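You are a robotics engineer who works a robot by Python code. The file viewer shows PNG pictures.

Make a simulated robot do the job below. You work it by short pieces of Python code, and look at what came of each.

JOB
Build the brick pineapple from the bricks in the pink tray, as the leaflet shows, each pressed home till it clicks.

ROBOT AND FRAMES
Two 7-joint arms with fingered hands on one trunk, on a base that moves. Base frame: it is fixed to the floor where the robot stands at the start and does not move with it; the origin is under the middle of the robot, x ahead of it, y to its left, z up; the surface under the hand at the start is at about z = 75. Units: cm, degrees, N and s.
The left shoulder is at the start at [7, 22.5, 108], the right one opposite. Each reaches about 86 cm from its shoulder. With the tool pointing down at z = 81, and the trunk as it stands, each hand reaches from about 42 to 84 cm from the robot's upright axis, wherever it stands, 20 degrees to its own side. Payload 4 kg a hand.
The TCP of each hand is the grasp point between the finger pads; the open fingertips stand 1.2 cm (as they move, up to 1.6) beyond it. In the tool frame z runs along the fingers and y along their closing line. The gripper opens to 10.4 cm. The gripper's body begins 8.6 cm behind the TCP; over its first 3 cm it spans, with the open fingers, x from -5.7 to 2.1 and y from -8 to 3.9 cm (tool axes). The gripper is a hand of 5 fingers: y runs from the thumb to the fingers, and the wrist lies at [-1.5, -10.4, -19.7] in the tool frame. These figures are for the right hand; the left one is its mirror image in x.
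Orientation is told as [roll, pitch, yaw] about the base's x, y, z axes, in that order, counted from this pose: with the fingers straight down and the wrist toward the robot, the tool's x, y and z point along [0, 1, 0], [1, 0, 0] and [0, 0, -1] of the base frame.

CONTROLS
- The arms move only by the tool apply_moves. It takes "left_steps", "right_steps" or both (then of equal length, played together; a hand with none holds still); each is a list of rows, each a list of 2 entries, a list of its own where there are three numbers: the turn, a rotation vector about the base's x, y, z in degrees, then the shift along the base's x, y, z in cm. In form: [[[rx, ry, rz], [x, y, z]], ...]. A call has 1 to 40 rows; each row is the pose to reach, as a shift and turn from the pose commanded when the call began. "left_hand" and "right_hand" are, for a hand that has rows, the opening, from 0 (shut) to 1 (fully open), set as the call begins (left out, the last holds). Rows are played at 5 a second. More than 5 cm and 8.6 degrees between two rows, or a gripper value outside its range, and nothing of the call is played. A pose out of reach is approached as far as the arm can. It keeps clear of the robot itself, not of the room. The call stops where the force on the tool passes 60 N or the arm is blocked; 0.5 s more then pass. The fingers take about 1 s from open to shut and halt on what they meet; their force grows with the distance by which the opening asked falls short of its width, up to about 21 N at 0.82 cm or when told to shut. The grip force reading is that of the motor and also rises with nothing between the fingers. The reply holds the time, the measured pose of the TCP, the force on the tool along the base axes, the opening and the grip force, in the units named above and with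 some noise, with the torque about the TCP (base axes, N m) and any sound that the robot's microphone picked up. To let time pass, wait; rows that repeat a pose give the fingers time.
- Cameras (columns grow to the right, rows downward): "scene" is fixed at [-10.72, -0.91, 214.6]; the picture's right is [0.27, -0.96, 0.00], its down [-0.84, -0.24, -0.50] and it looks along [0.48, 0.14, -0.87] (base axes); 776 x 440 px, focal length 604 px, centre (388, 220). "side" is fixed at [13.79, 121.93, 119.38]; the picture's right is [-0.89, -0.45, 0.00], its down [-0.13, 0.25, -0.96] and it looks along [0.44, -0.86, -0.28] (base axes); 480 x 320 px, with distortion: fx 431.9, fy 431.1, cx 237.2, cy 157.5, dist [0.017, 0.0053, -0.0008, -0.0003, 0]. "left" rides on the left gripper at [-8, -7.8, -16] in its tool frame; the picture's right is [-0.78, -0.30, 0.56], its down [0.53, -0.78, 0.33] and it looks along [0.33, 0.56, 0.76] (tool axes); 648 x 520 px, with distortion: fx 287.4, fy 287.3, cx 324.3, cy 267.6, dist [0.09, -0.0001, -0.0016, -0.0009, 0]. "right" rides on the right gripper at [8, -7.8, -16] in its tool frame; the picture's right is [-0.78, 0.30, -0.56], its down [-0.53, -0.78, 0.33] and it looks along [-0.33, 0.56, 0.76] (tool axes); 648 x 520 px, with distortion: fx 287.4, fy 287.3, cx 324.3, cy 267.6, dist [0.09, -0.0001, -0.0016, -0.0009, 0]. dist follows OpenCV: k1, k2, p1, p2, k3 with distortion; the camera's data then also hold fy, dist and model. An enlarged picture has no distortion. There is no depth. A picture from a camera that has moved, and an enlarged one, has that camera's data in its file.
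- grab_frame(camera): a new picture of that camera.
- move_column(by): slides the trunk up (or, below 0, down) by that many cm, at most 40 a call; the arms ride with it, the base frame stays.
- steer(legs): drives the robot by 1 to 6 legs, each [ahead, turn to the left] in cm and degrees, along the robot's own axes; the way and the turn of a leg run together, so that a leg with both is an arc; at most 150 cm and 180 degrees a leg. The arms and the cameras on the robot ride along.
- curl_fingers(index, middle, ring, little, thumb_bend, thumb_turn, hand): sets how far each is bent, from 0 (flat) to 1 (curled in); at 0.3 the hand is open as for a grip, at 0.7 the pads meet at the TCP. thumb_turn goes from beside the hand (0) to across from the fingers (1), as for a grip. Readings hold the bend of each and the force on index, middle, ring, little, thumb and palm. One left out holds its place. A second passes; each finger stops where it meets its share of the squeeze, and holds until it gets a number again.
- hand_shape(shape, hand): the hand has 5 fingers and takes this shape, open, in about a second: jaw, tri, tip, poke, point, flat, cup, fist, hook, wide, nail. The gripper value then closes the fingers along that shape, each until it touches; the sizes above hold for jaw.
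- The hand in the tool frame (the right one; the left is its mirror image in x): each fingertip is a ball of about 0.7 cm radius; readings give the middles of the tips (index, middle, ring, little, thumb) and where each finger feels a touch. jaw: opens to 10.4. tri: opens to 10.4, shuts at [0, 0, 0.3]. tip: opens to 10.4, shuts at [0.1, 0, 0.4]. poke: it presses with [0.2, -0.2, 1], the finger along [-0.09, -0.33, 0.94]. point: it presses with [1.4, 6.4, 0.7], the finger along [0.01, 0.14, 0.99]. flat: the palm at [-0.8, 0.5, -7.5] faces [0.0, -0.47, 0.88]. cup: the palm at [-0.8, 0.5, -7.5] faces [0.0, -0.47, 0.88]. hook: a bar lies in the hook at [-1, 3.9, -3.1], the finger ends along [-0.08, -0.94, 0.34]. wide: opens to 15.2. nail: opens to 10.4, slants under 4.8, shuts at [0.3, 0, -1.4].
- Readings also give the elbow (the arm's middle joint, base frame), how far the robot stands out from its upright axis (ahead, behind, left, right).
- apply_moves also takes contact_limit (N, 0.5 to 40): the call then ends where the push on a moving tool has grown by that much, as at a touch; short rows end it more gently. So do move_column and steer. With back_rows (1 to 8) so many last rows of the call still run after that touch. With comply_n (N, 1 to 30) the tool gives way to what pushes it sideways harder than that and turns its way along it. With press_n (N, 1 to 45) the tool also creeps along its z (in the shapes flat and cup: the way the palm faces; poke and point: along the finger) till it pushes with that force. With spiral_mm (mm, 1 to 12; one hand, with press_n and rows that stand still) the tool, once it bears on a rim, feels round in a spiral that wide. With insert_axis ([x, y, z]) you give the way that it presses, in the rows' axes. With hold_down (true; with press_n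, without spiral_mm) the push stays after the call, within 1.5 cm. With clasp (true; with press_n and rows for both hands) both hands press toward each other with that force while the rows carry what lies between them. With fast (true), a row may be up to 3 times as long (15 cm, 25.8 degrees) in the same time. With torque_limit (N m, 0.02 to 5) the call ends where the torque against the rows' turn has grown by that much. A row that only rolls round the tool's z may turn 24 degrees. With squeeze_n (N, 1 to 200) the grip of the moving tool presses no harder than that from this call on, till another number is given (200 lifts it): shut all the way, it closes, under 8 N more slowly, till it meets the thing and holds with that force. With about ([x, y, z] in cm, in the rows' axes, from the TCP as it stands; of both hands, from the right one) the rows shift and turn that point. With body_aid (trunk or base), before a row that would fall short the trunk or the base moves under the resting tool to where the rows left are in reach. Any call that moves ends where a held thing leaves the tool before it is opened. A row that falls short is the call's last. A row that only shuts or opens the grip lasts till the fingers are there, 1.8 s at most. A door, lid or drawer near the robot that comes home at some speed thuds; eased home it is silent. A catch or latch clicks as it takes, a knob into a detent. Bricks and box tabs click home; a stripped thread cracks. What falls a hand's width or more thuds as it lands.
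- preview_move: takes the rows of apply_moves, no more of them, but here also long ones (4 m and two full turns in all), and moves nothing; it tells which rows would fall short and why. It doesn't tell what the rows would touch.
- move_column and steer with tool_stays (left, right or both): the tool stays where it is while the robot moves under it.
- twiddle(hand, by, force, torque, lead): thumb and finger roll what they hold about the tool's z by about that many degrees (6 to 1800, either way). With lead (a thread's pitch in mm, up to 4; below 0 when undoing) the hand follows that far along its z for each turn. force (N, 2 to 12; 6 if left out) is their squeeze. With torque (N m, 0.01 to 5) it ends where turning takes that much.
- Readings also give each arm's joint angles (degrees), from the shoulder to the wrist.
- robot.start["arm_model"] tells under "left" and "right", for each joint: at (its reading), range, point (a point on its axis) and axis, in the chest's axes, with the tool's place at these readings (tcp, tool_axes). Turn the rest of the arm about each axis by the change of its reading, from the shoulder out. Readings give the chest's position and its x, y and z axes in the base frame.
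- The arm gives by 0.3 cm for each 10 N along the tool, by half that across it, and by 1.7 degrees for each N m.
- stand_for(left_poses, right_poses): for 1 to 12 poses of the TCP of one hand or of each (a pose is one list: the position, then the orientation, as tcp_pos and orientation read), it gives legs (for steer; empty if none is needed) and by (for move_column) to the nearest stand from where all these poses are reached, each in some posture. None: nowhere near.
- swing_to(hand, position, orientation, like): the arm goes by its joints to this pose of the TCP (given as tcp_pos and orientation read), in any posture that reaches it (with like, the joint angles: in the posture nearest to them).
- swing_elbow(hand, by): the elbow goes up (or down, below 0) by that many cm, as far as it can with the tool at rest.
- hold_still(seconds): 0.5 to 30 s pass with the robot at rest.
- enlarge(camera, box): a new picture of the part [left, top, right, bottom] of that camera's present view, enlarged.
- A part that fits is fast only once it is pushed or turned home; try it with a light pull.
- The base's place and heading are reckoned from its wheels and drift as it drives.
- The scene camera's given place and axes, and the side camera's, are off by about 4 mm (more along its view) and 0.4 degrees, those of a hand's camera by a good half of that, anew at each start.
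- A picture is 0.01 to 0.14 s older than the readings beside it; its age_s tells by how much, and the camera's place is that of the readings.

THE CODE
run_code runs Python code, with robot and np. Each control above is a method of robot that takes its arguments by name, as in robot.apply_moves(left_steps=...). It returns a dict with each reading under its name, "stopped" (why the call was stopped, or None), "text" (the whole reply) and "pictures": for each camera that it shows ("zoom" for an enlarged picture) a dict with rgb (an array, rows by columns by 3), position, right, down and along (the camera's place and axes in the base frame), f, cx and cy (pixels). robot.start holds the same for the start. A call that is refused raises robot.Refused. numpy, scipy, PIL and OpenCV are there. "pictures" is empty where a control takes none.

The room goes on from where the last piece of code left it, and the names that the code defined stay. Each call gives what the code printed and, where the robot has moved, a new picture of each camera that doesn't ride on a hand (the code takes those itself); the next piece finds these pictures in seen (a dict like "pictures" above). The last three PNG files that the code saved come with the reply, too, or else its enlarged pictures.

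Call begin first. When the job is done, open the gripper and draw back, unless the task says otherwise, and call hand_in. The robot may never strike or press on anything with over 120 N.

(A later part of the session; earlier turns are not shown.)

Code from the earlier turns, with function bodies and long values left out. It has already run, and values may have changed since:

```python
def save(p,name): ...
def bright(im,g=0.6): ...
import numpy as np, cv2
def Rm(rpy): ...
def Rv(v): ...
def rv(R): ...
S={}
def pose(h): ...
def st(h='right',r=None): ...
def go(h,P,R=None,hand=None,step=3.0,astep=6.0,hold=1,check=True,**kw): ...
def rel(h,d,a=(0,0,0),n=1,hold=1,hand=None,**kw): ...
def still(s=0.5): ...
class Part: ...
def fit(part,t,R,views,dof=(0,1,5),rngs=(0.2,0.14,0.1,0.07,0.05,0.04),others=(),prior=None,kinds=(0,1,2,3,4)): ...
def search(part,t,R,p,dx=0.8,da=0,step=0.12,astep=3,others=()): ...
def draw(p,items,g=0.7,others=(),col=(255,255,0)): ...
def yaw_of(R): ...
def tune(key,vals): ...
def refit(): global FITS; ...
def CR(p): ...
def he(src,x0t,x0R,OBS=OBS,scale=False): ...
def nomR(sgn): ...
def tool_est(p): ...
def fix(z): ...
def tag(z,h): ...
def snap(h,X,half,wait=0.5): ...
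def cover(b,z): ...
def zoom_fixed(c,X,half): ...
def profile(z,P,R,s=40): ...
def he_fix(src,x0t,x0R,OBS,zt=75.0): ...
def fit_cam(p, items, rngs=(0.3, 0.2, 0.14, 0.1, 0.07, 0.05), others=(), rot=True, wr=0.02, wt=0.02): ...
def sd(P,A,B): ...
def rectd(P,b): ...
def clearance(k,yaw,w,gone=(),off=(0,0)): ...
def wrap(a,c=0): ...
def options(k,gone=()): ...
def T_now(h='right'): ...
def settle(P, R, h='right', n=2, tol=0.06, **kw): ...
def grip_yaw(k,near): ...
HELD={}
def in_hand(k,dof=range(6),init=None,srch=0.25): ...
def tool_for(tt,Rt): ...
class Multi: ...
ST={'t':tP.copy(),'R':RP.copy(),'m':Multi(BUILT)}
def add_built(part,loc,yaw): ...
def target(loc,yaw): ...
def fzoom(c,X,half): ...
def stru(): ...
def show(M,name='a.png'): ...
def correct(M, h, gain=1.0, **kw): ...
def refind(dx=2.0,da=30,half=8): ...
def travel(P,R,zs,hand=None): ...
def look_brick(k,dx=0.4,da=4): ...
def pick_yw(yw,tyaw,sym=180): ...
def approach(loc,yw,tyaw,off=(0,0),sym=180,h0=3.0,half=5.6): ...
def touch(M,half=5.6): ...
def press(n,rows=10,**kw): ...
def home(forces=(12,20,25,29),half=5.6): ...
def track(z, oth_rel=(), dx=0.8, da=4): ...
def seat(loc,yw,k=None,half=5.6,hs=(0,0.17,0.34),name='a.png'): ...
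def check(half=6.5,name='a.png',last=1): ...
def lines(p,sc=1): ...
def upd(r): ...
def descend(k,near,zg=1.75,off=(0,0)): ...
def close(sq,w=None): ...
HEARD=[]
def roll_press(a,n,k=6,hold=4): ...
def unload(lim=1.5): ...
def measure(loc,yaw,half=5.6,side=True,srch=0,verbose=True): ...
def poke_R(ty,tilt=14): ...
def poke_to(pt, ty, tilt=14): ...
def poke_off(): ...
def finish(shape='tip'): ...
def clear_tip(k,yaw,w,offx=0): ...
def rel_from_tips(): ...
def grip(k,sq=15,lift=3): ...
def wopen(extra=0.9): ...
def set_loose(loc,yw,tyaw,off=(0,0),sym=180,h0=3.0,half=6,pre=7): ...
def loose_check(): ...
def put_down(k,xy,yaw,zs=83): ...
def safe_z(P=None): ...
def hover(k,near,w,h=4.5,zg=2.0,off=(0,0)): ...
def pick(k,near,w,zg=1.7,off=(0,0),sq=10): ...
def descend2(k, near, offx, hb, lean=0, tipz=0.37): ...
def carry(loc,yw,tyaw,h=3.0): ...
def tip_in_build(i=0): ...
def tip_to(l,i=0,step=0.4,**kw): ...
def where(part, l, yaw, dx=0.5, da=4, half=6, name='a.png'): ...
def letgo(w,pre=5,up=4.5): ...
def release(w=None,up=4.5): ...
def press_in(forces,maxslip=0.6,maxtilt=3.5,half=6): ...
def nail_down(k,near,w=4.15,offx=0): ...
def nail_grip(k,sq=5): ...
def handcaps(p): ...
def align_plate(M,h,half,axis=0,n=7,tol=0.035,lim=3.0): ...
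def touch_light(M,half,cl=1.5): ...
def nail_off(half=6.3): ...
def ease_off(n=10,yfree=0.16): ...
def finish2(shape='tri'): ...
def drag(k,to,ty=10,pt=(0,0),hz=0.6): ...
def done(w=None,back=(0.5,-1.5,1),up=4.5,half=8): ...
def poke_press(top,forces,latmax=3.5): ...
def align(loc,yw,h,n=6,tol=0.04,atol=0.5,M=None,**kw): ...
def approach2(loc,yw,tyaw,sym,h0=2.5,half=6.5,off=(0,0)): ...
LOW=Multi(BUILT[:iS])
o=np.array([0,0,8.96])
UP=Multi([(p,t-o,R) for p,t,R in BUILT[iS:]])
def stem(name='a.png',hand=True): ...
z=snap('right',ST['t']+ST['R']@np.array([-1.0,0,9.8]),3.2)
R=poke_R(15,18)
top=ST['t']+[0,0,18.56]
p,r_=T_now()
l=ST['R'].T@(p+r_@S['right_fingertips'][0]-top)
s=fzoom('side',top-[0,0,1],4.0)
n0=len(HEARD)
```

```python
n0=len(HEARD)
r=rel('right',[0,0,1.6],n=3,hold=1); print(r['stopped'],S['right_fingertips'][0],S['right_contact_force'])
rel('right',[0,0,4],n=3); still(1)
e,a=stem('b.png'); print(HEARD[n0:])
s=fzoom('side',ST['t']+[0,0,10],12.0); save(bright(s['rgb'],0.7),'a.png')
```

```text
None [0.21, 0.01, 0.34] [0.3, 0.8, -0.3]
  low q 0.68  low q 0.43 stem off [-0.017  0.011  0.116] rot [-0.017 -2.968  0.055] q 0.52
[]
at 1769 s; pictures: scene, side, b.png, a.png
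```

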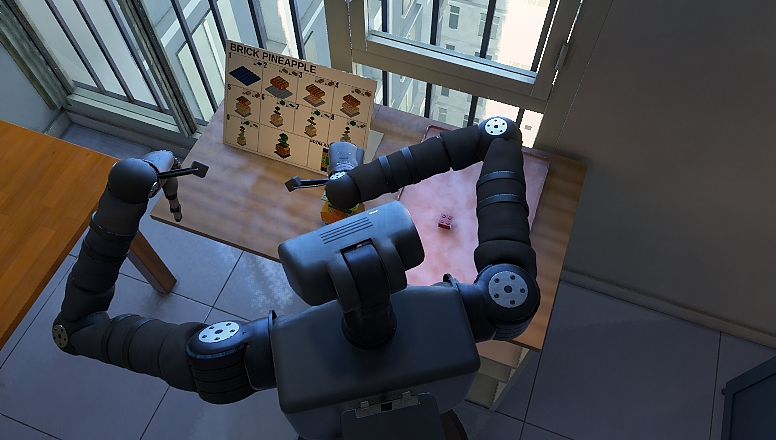

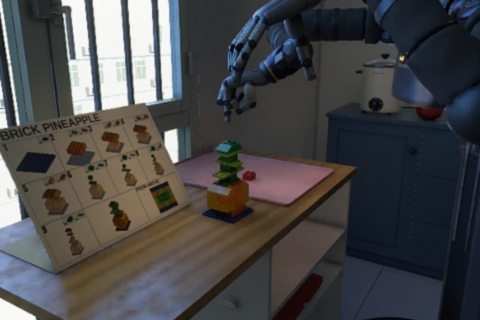

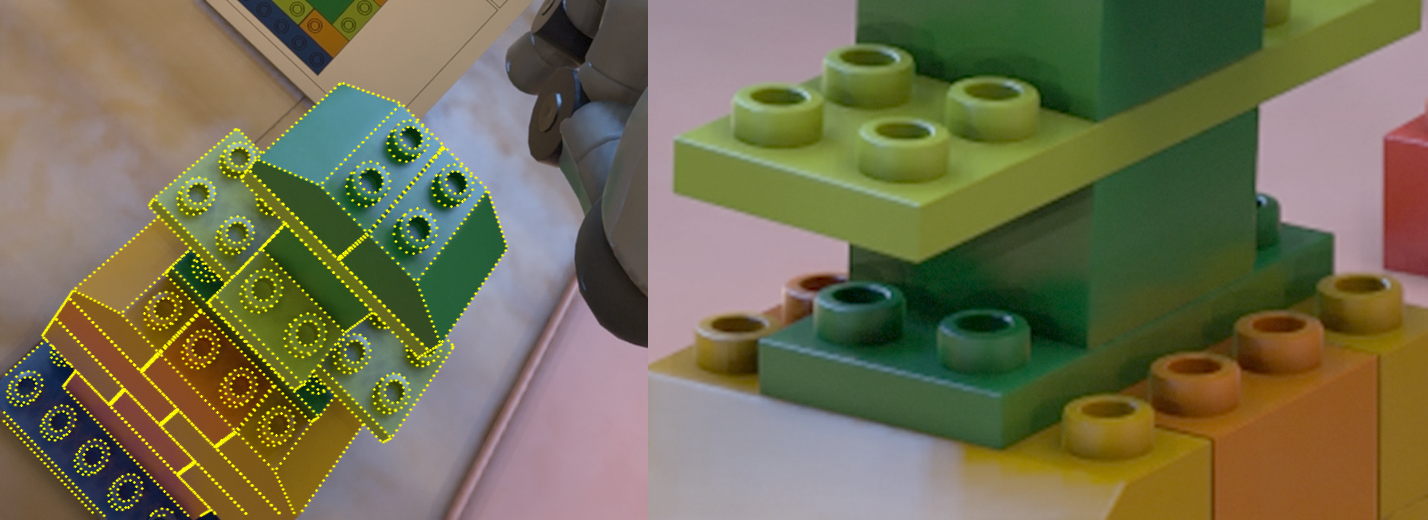

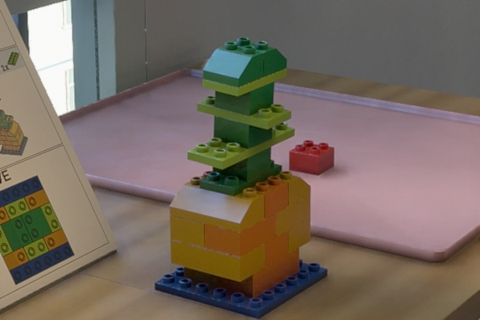

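```python
def stem(name='a.png',verbose=True):
    z=snap('right',ST['t']+[0,0,12],8,wait=1.0); z['caps']=handcaps(z); F=np.array(S['right_mean force'])
    e0,a0=STEM.get('e',np.zeros(3)),STEM.get('a',np.zeros(3))
    up=lambda:(UP,ST['t']+ST['R']@(o+e0),ST['R']@Rv(a0))
    ts,Rs,qs=fit(LOW,ST['t'],ST['R'],[z],others=[up()],rngs=(0.25,0.2,0.14,0.1,0.07,0.05))
    mvd=np.r_[(ts-ST['t'])[:2],yaw_of(Rs)-yaw_of(ST['R'])]
    if qs>0.4: ST['t'],ST['R']=ts,Rs
    s=fzoom('side',ST['t']+[0,0,10],9.5); s['caps']=z['caps']; low=(LOW,ST['t'],ST['R'])
    C0,M0=z['position'].copy(),CR(z)
    for v in (z,s): x,q=fit_cam(v,[low],rngs=(0.2,0.14,0.1,0.07,0.05),others=[up()],wr=0.4,wt=0.1)
    tu,Ru=ST['t']+ST['R']@o,ST['R'].copy(); best=None
    for t0,R0_ in (up()[1:],(tu,Ru)):
        t,R,q=fit(UP,t0,R0_,[z,s],dof=range(6),rngs=(0.25,0.2,0.14,0.1,0.07,0.05),others=[low])
        if best is None or q>best[2]: best=(t,R,q)
    t,R,q=best; e=ST['R'].T@(t-tu); a=ST['R'].T@rv(R@Ru.T)
    D2=CR(z)@M0.T; g=t+R@np.array([0,0,16.64-8.96]); g=C0+D2.T@(g-z['position']); P,Rt=z['T']
    STEM.update(e=e,a=a,g=g,rel=Rt.T@(g-P),F=ST['R'].T@F)
    if verbose: print('stem off',e,'rot',a,'q %.2f %.2f'%(q,qs),'base moved',mvd,'| F(build)',STEM['F'],'top in tool',STEM['rel'])
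    j=fzoom('side',ST['t']+[0,0,13],8)
    save(np.hstack([draw(z,[(UP,t,R),low]),cv2.resize(bright(j['rgb'],0.55),(780,520),interpolation=cv2.INTER_CUBIC)]),name)
    return e,a
STEM={'e':e,'a':a}
rel('right',[0,0,2],n=2)
upd(robot.hand_shape(shape='tri',hand='right')); rel('right',[0,0,0],hand=5.0/10.4,hold=4)
Rg=lambda:Rv(ST['R']@np.array([0,STEM['a'][1],0]))@Rm([0,0,yaw_of(ST['R'])])
g=ST['t']+ST['R']@(o+STEM['e']+Rv(STEM['a'])@np.array([0,0,16.64-8.96]))
go('right',g+[0,0,7],Rg()); go('right',g+[0,0,4.6],Rg())
e,a=stem()
want=lambda:STEM['g']-Rg()@np.array([0,-0.17,1.5])
p,r_=T_now(); r=rel('right',want()-p,rv(Rg()@r_.T),n=8,hold=2,contact_limit=1.5); print(r['stopped'])
e,a=stem()
```

```text
stem off [ 0.01  -0.004  0.082] rot [-0.118 -2.97   0.065] q 0.59 0.57 base moved [-0.075 -0.147 -0.815] | F(build) [-0.265 -0.134 -0.1  ] top in tool [-0.135 -0.299  4.399]
None
stem off [0.002 0.005 0.105] rot [-0.123 -2.977  0.04 ] q 0.58 0.53 base moved [-0.061  0.082 -0.078] | F(build) [ 0.021 -0.088  0.08 ] top in tool [-0.093 -0.21   1.547]
at 1780 s; pictures: scene, side, a.png
```

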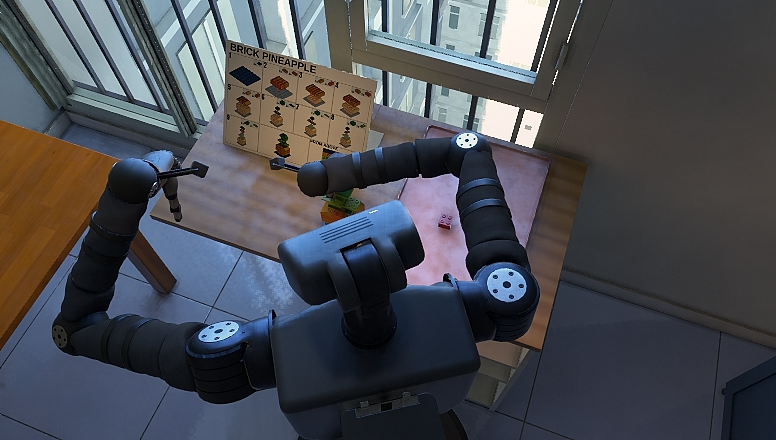

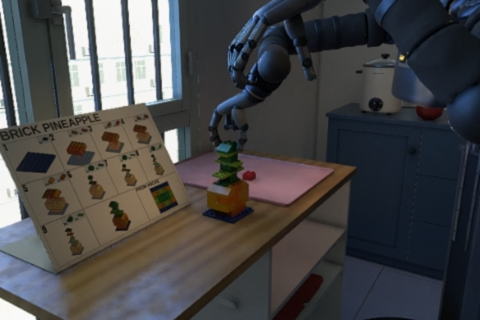

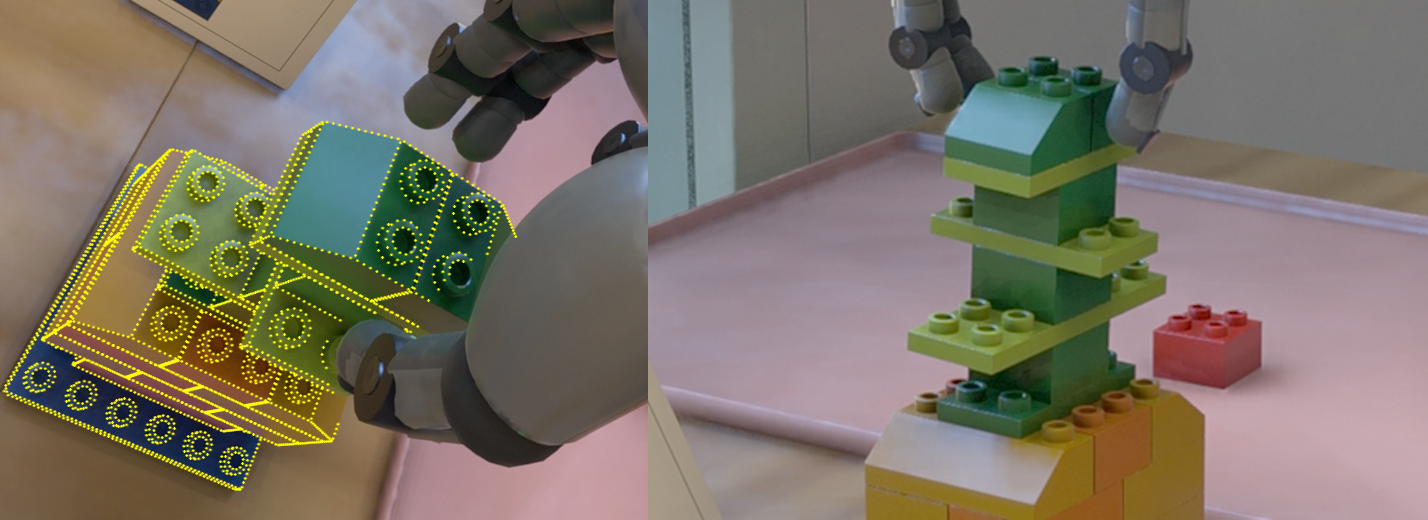

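```python
n0=len(HEARD)
close(6); e,a=stem()
rel('right',[0,0,0],hand=0,hold=4,squeeze_n=17); still(1); print(S['right_finger forces'],S['right_fingertips'],S.get('right_touch'))
e,a=stem(); print(HEARD[n0:])
```

```text
w 2.77 gf 6.0 [2.8, 2.9, 0.0, 0.0, 5.8, 0.0] [[0.87, 1.85, 0.34], [-0.84, 1.81, 0.39], [0.03, -2.3, 0.33]] [0.34, -0.19, 0.37]
  w 2.77 gf 5.8 [2.8, 3.1, 0.0, 0.1, 5.8, 0.1] [[0.87, 1.85, 0.34], [-0.84, 1.81, 0.39], [0.03, -2.3, 0.33]] [0.31, -0.31, -0.2]
stem off [0.001 0.007 0.104] rot [-0.142 -2.96   0.07 ] q 0.59 0.53 base moved [-0.002  0.009 -0.036] | F(build) [-0.137 -0.35   0.17 ] top in tool [-0.076 -0.217  1.534]
[7.9, 7.9, 0.0, 0.0, 16.1, 0.1] [[0.9, 1.99, 0.49], [-0.89, 1.76, 0.46], [-2.5, -0.5, -6.56], [-3.74, -0.59, -7.11], [-0.04, -2.22, 0.3]] [[0.82, 1.43, 0.41], [-0.95, 1.41, 0.42], None, None, [-0.02, -1.73, 0.31]]
stem off [-0.002  0.011  0.098] rot [-0.007 -2.877  0.028] q 0.56 0.54 base moved [ 0.001  0.005 -0.372] | F(build) [-0.644  0.287  0.43 ] top in tool [-0.107 -0.197  1.563]
[]
at 1787 s; pictures: scene, side, a.png
```

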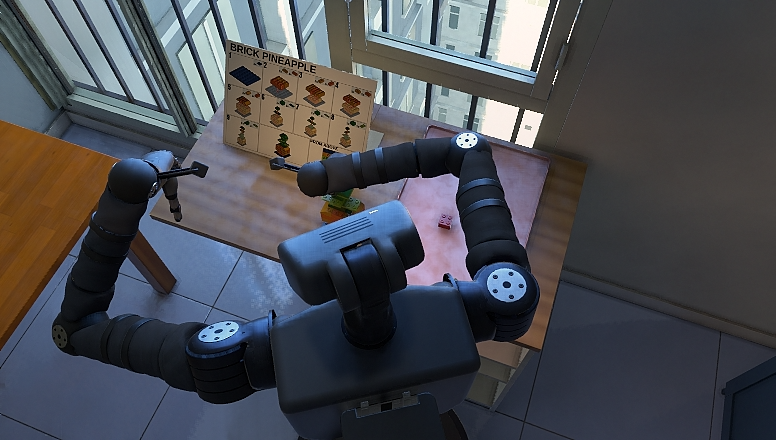

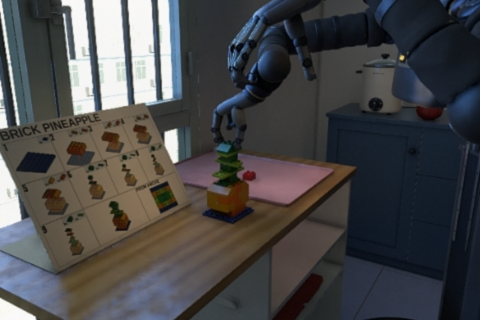

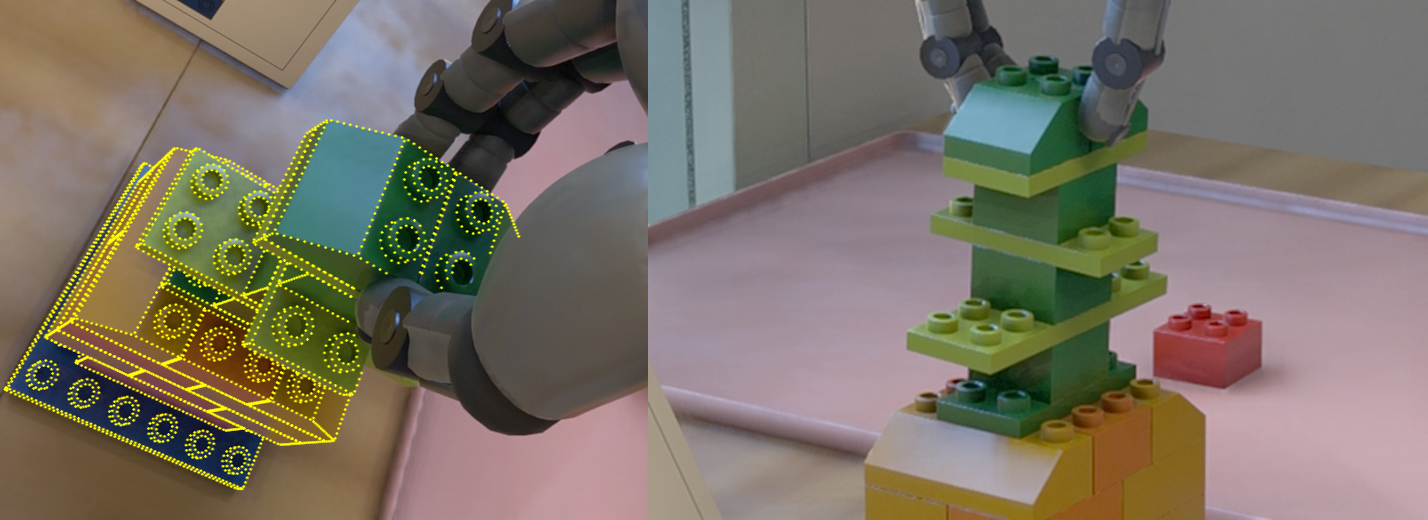

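```python
n0=len(HEARD)
for n in (5,9,12):
    r=press(n,rows=8); e,a=stem()
    if len(HEARD)>n0 or np.linalg.norm(STEM['F'][:2])>0.2*STEM['F'][2]+0.5: break
print(HEARD[n0:])
```

```text
press 5 z [62.53, 30.92, 93.36] F [-0.3, 0.7, 4.9] [-0.21, 0.36, 4.59] w 2.4 []
stem off [-0.005  0.009  0.089] rot [-0.15  -2.596  0.01 ] q 0.58 0.51 base moved [ 0.01  -0.048 -0.019] | F(build) [-0.322 -0.003  5.45 ] top in tool [-0.118 -0.196  1.524]
press 9 z [62.6, 30.97, 93.27] F [0.9, 0.5, 8.7] [-0.07, 0.02, 8.04] w 2.4 []
stem off [0.    0.005 0.088] rot [-0.283 -2.476  0.056] q 0.57 0.52 base moved [0.014 0.01  0.046] | F(build) [ 0.113 -0.388  8.63 ] top in tool [-0.123 -0.211  1.477]
press 12 z [62.62, 30.95, 93.22] F [2.5, 0.4, 12.0] [0.81, 0.02, 11.44] w 2.4 []
stem off [0.003 0.011 0.076] rot [-0.228 -2.394  0.156] q 0.55 0.53 base moved [ 0.079 -0.013 -0.036] | F(build) [ 1.248 -0.054 12.37 ] top in tool [-0.126 -0.211  1.444]
[]
at 1796 s; pictures: scene, side, a.png
```

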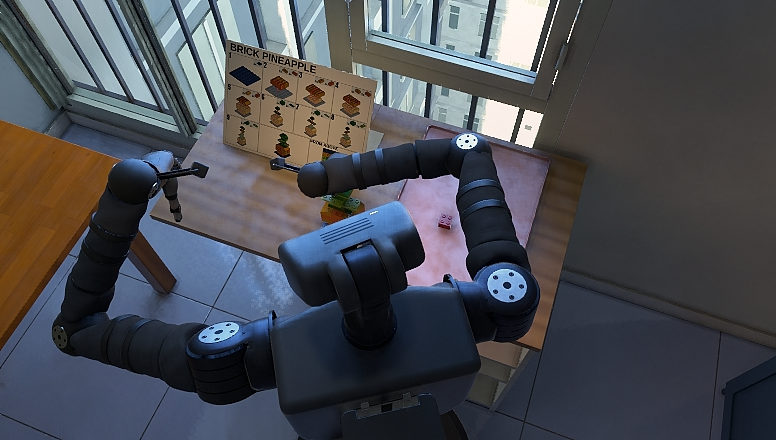

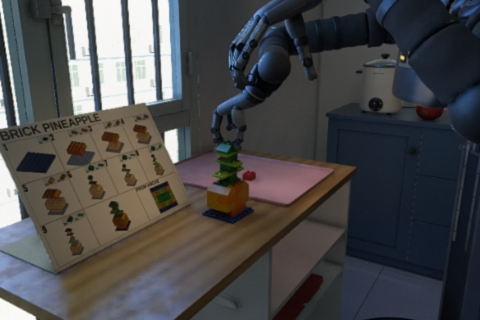

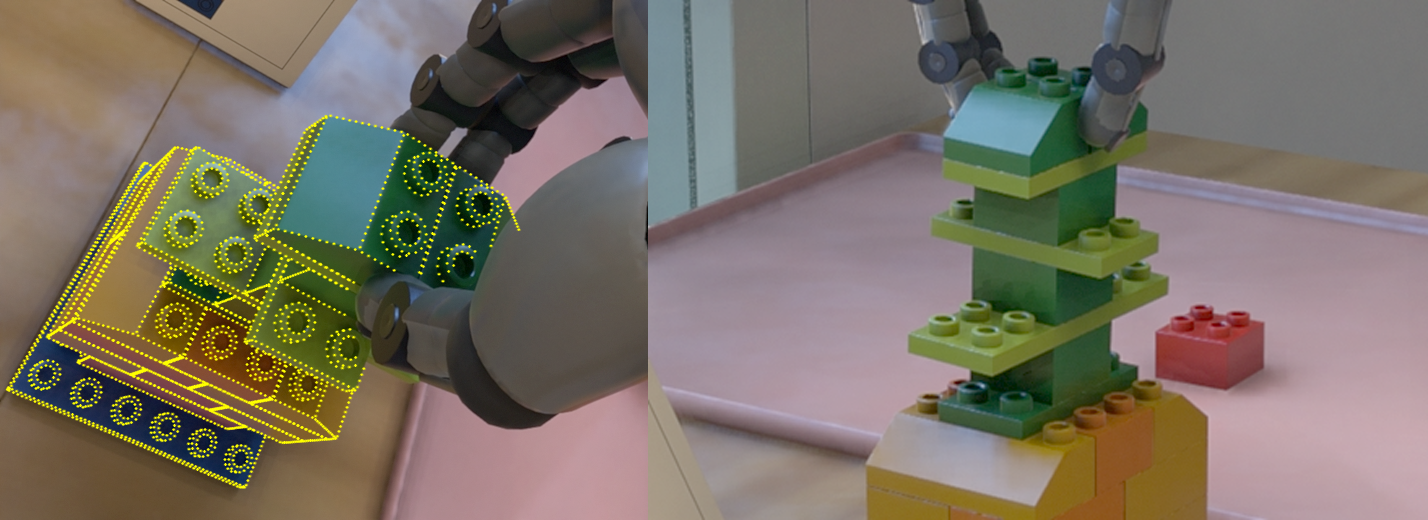

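```python
def swing(deg,n=1):
    p,r_=T_now(); piv=ST['t']+ST['R']@np.array([-1.6,0,8.96])
    return rel('right',[0,0,0],ST['R']@np.array([0,deg,0]),n=n,hold=2,about=[float(v) for v in piv-p])
n0=len(HEARD)
swing(0.7); e,a=stem()
if len(HEARD)==n0:
    swing(float(np.clip(-a[1]-0.1,0,1.7))); e,a=stem()
print(HEARD[n0:])
```

```text
stem off [0.007 0.011 0.073] rot [-0.232 -1.997  0.154] q 0.58 0.53 base moved [-0.075 -0.046  0.   ] | F(build) [ 0.681 -0.039 12.64 ] top in tool [-0.101 -0.216  1.433]
   >> (1798.1, ['heard: click'])
stem off [0.005 0.005 0.02 ] rot [-0.332 -0.305  0.091] q 0.54 0.53 base moved [ 0.031  0.007 -0.006] | F(build) [ 0.362 -1.263 12.19 ] top in tool [-0.115 -0.225  1.433]
[(1798.1, ['heard: click'])]
at 1799 s; pictures: scene, side, a.png
```

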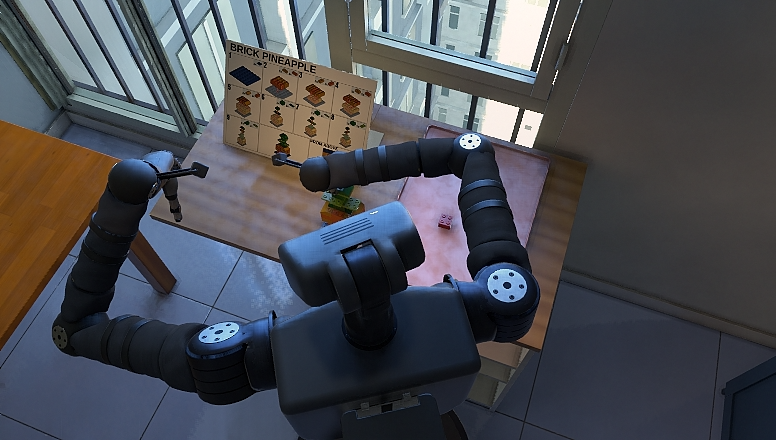

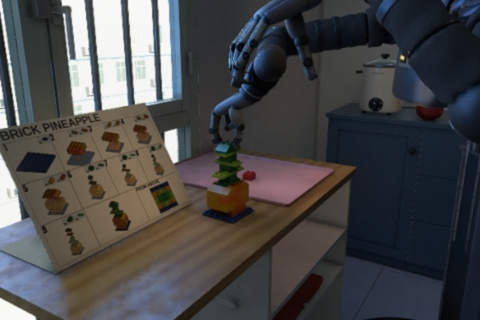

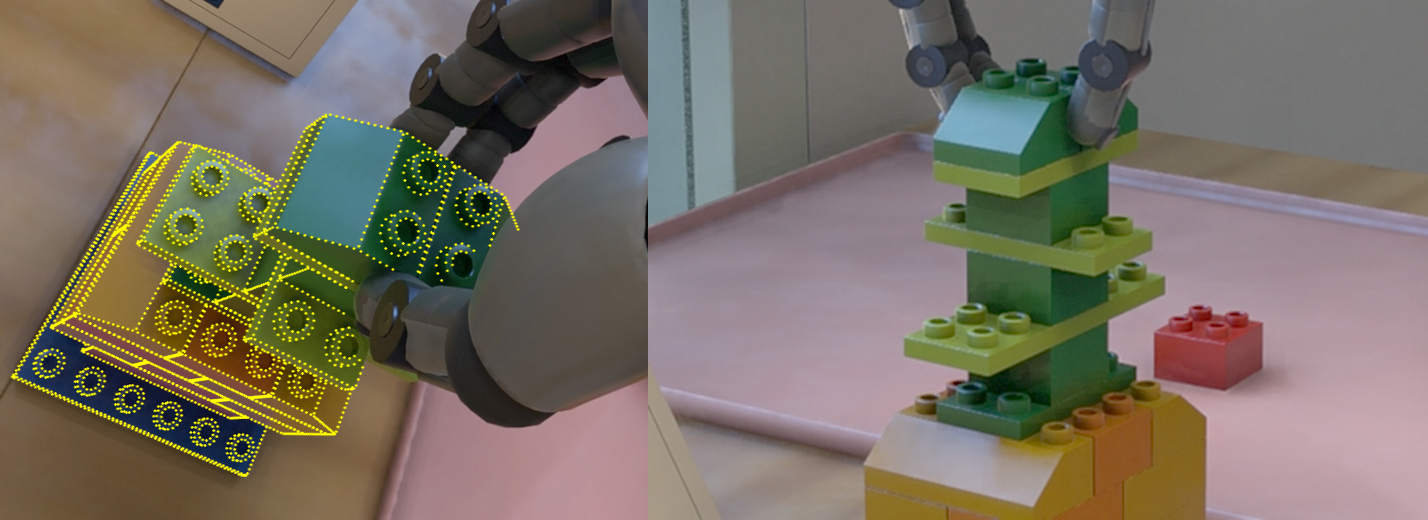

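```python
n0=len(HEARD)
def load_to(N,steps=14):
    for i in range(steps):
        F=np.array(still(1.0)['right_mean force']); print('  ',F)
        lat=np.linalg.norm(F[:2])
        if any('pop' in str(h) for h in HEARD[n0:]): return False
        if abs(F[2]-N)<1.2 and lat<0.9: return True
        d=np.clip(F[:2]*0.03,-0.04,0.04)*(lat>0.45)
        dz=0 if (lat>max(1.0,0.1*F[2]) or abs(F[2]-N)<1.2) else float(np.clip((F[2]-N)*0.04,-0.07,0.12))
        rel('right',[d[0],d[1],dz],n=1,hold=1)
    return True
ok=load_to(15); e,a=stem()
if ok: ok=load_to(1.3,steps=20); e,a=stem()
print(ok,HEARD[n0:])
```

```text
[ 0.32 -1.26 12.31]
   [ 1.06  0.13 10.81]
   [ 0.27 -0.8  12.43]
   [-0.33 -0.16 12.7 ]
   [-0.31 -0.09 14.47]
stem off [0.002 0.01  0.02 ] rot [-0.277 -0.244  0.065] q 0.54 0.56 base moved [-0.02  -0.059 -0.   ] | F(build) [-0.531 -0.031 14.06 ] top in tool [-0.077 -0.263  1.363]
   [-0.55 -0.29 14.06]
   [ 1.12 -0.4  11.16]
   [-0.13  0.14 12.25]
   [-0.18  0.47  9.56]
   [ 0.83 -0.08  7.36]
   [-0.04 -0.53  5.75]
   [-0.64  0.7   5.7 ]
   [-0.11  1.1   2.99]
   [-0.19  0.2   3.92]
   [-0.12  0.24  3.63]
   [-0.28  0.21  0.77]
stem off [-0.001  0.006  0.021] rot [-0.286 -0.206  0.005] q 0.53 0.55 base moved [-0.039  0.042  0.018] | F(build) [-0.185  0.248  0.36 ] top in tool [-0.108 -0.228  1.496]
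True []
at 1825 s; pictures: scene, side, a.png
```

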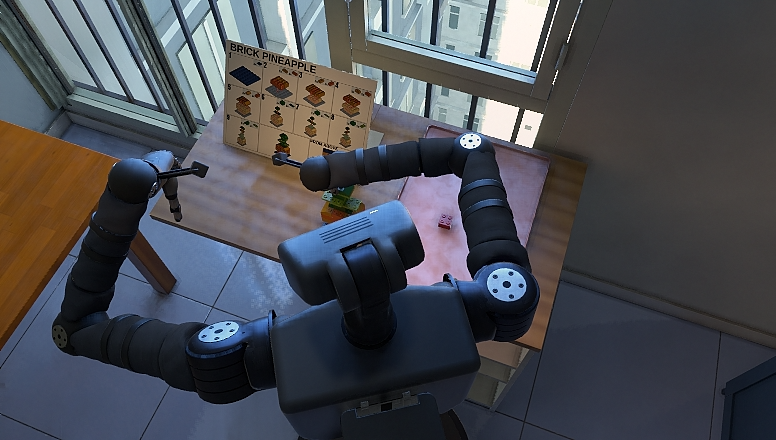

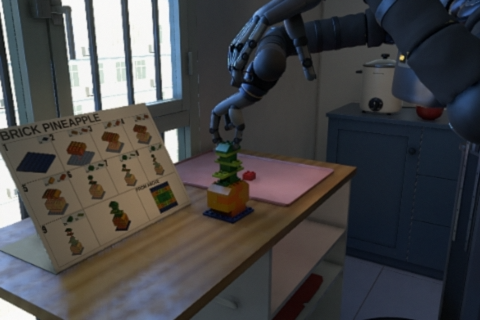

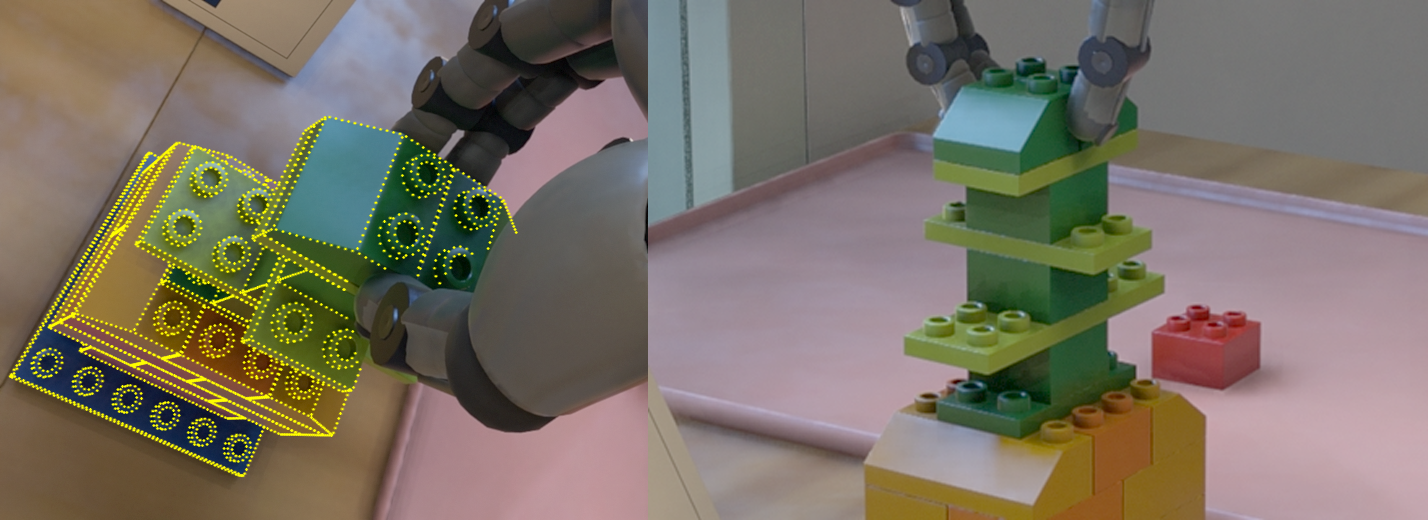

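```python
n0=len(HEARD)
rel('right',[0,0,0.02],n=1,hold=5,hand=5.0/10.4); st()
r=rel('right',[0,0,2.4],n=7,contact_limit=2); assert not r['stopped']
rel('right',[0,0,3],n=3)
e,a=stem('b.png'); print(HEARD[n0:])
print(len(HEARD),[(h[0],h[1][0][7:]) for h in HEARD])
```

```text
r pos [63.0, 30.69, 93.15] ori [-0.1, -0.4, -7.1] F [-0.3, 0.0, 0.7] w 4.95 ff [0.0, 0.1, 0.1, 0.0, 0.0, 0.0] stop: None ["right joints allow a turn about the tool's z of: [80.0, -250.0]"]
stem off [ 0.001 -0.005  0.015] rot [-0.309 -0.228  0.001] q 0.54 0.54 base moved [-0.058 -0.133  0.043] | F(build) [ 0.116  0.187 -0.14 ] top in tool [-0.065 -0.313  6.929]
[]
23 [(366.6, 'click'), (451.5, 'click'), (488.9, 'click'), (571.5, 'click'), (635.8, 'click'), (696.4, 'click'), (804.6, 'click'), (872.9, 'click'), (930.0, 'click'), (1036.6, 'click'), (1134.3, 'click'), (1188.6, 'click'), (1284.7, 'click'), (1385.1, 'click'), (1468.4, 'click'), (1515.5, 'click'), (1590.0, 'click'), (1640.2, 'click'), (1713.3, 'click'), (1715.0, 'pop'), (1720.7, 'click'), (1765.2, 'pop'), (1798.1, 'click')]
at 1831 s; pictures: scene, side, b.png
```

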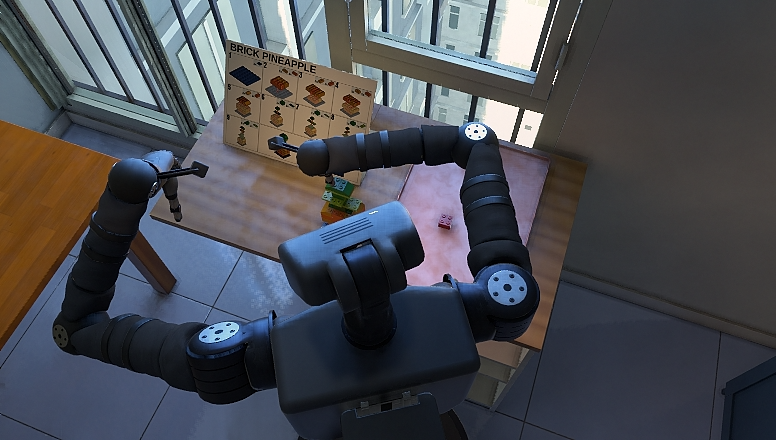

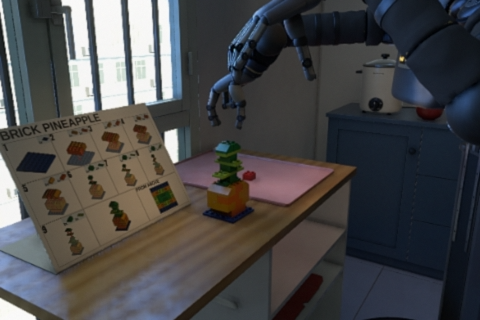

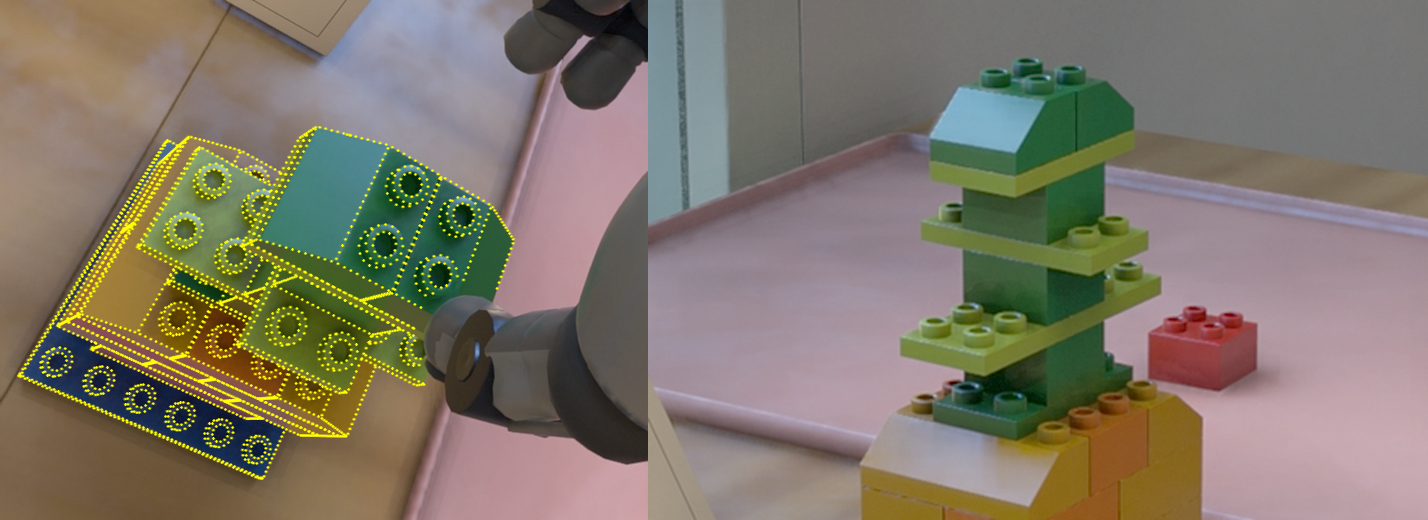

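```python
rel('right',[0,0,2],n=2); go('right',[67,12,100],20); go('right',[63,11,88],40); go('right',[61,12,82],50)
z=snap('right',ST['t']+[0,0,10],11); save(cv2.resize(bright(z['rgb'],0.6),None,fx=1.6,fy=1.6,interpolation=cv2.INTER_CUBIC),'a.png')
go('right',[70,10,86],70); go('right',[76,14,83],105)
z=snap('right',ST['t']+[0,0,10],11); save(cv2.resize(bright(z['rgb'],0.6),None,fx=1.6,fy=1.6,interpolation=cv2.INTER_CUBIC),'b.png')
zl=robot.enlarge(camera='scene',box=[262,125,352,178])['pictures']['zoom']
s=fzoom('side',ST['t']+[0,0,9.5],10.5)
save(np.hstack([bright(zl['rgb'],0.7),cv2.resize(bright(s['rgb'],0.6),(660,440),interpolation=cv2.INTER_CUBIC)]),'c.png')
```

```text
at 1841 s; pictures: scene, side, a.png, b.png, c.png
```

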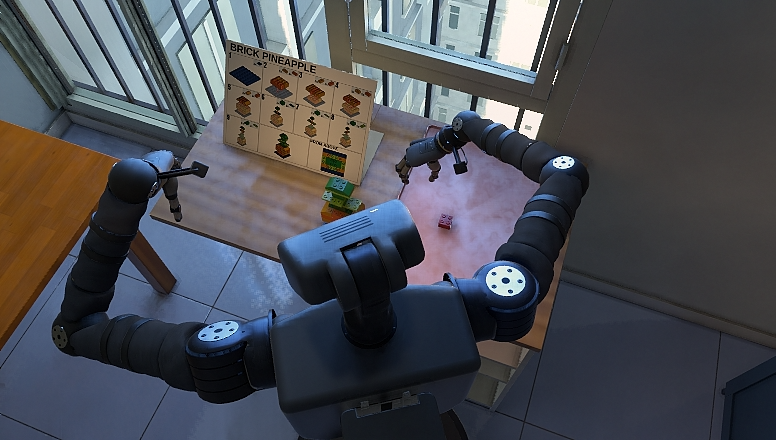

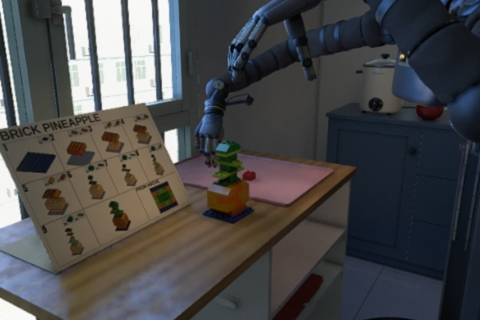

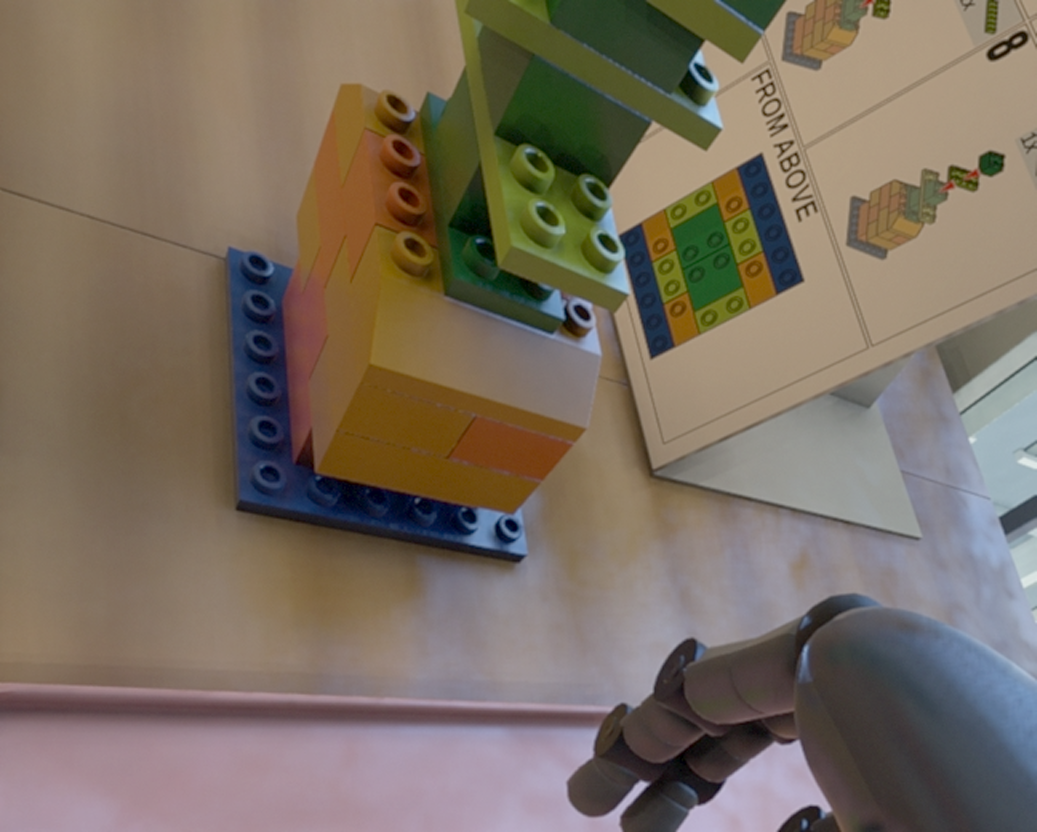

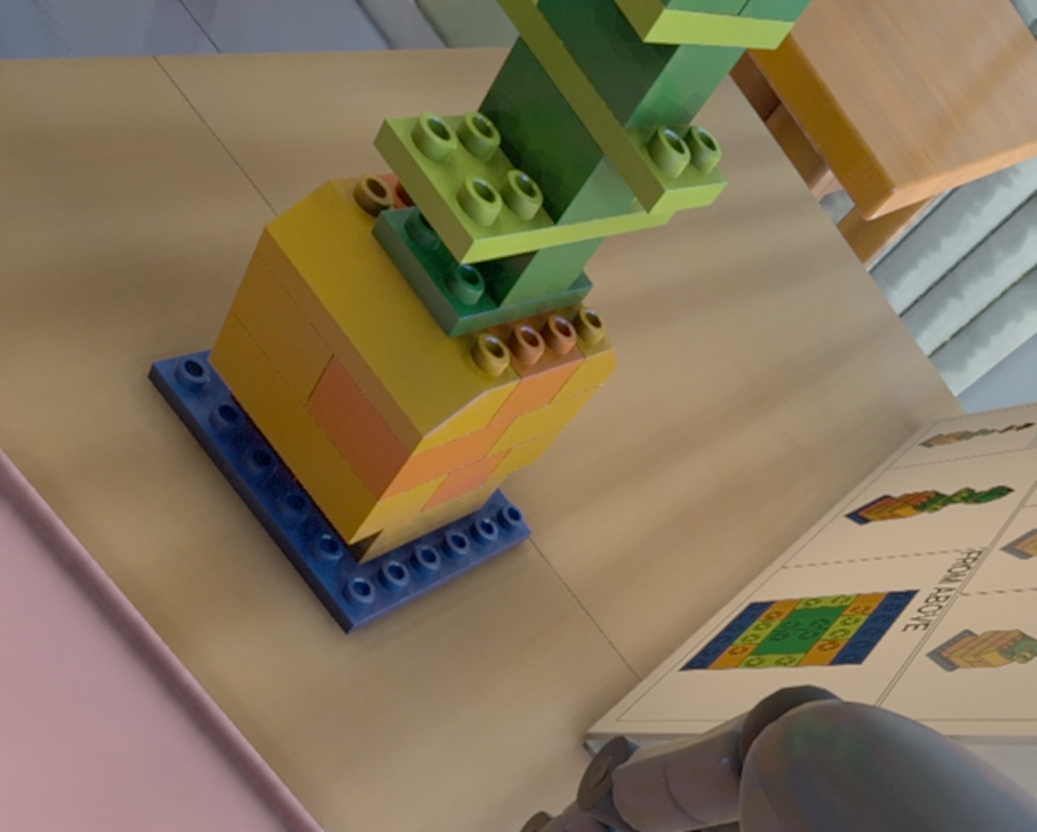

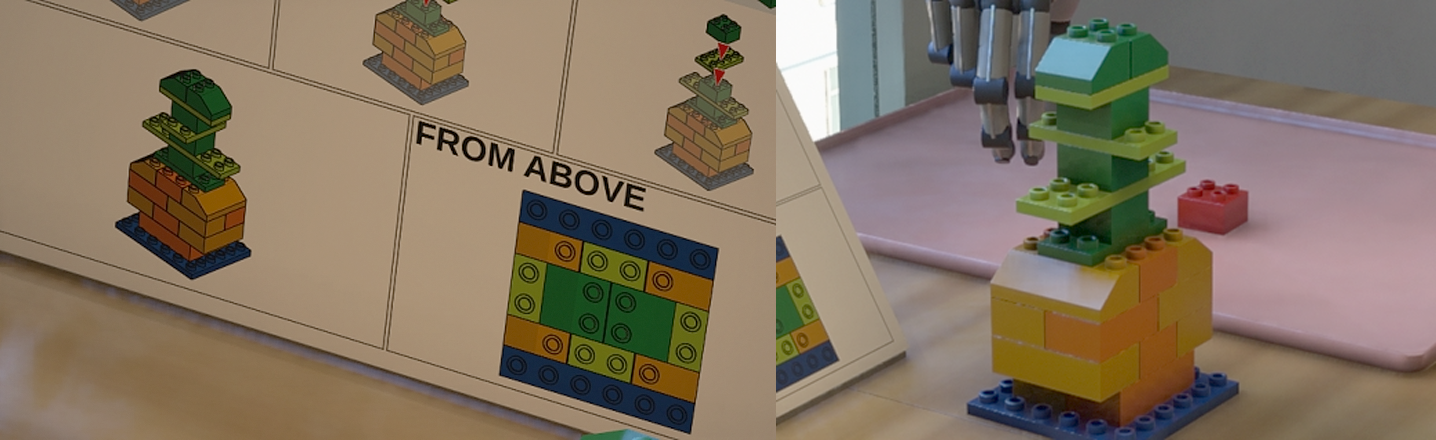

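```python
n0=len(HEARD)
go('right',[74,6,92],70); go('right',[68,-6,103],25)
upd(robot.hand_shape(shape='jaw',hand='right')); rel('right',[0,0,0],hand=1.0,hold=4,squeeze_n=200)
still(3); st(); print(pose('left')[0],S['left_width'],HEARD[n0:],ST['t'],yaw_of(ST['R']))
s=fzoom('side',ST['t']+[0,0,9.5],11); save(cv2.resize(bright(s['rgb'],0.6),(960,640),interpolation=cv2.INTER_CUBIC),'a.png')
save(np.hstack([robot.start['pictures']['scene']['rgb'],robot.grab_frame(camera='scene')['pictures']['scene']['rgb']]),'b.png')
```

```text
r pos [67.92, -5.88, 102.98] ori [0.2, 0.1, 25.5] F [-0.1, -0.1, 0.6] w 9.79 ff [0.0, 0.0, 0.0, 0.0, 0.0, 0.1] stop: None []
[ 41.01  56.43 112.99] 10.38 [] [62.706 30.498 75.   ] -7.612353488423576
at 1851 s; pictures: scene, side, a.png, b.png
```

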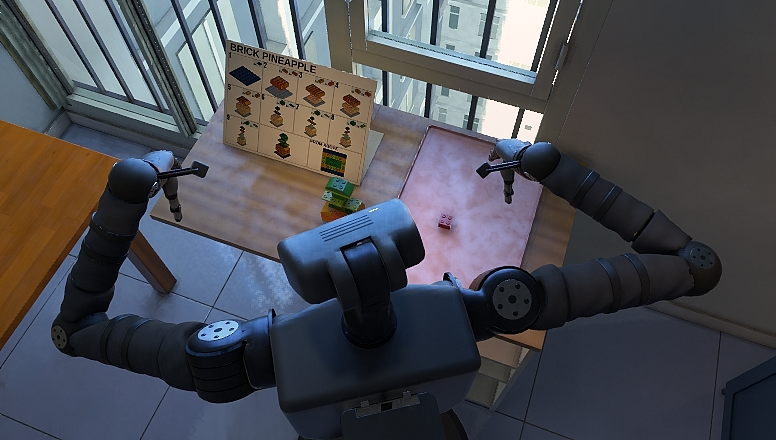

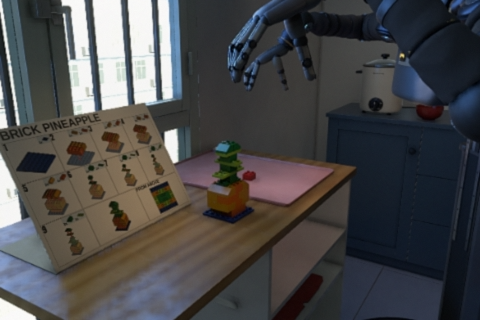

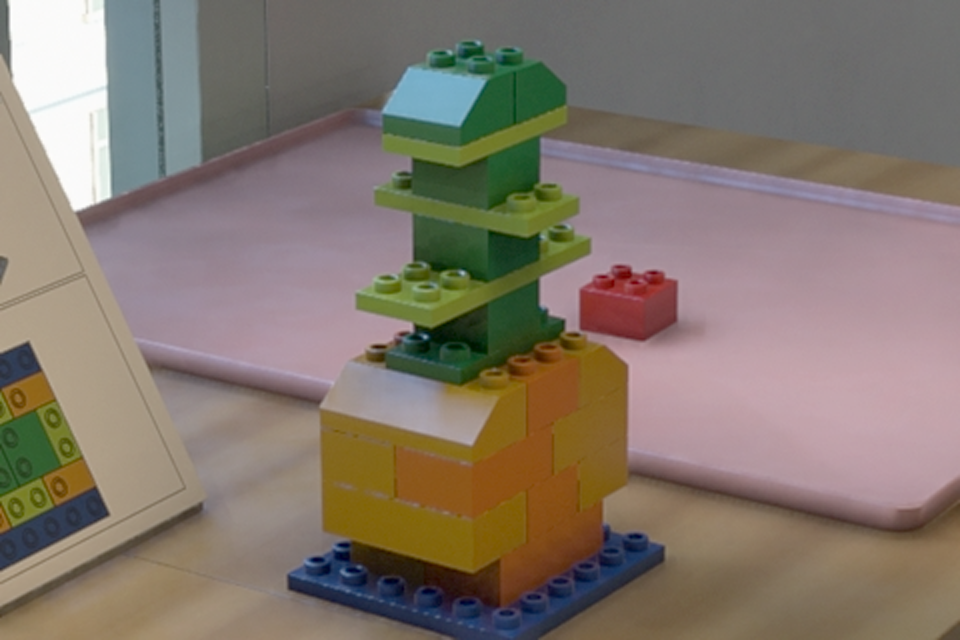

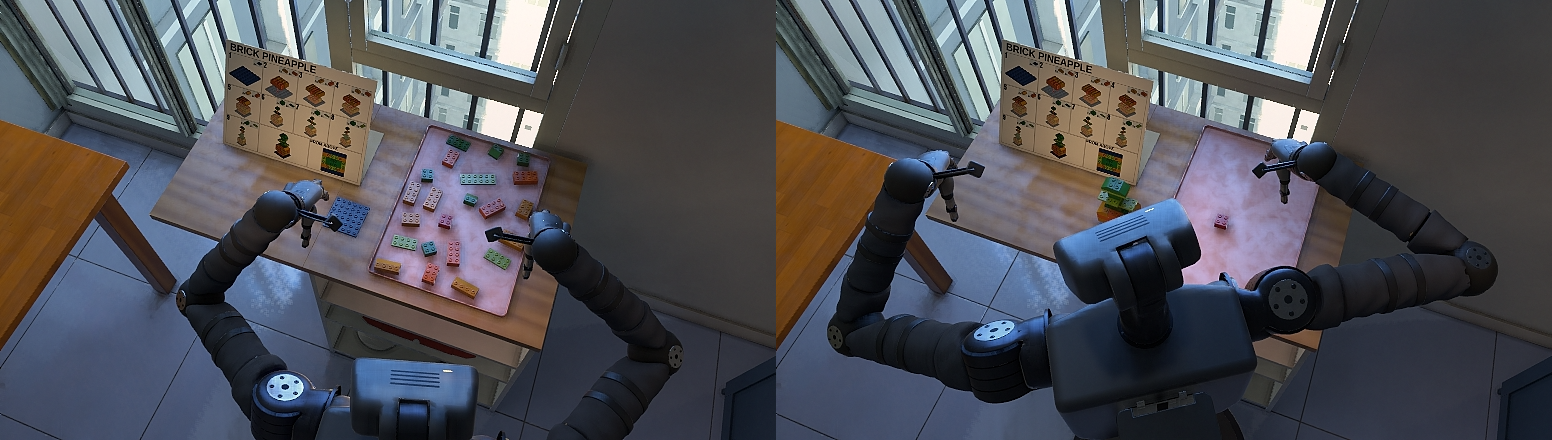

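Request:
hand_in()

```text
Handed in.
```

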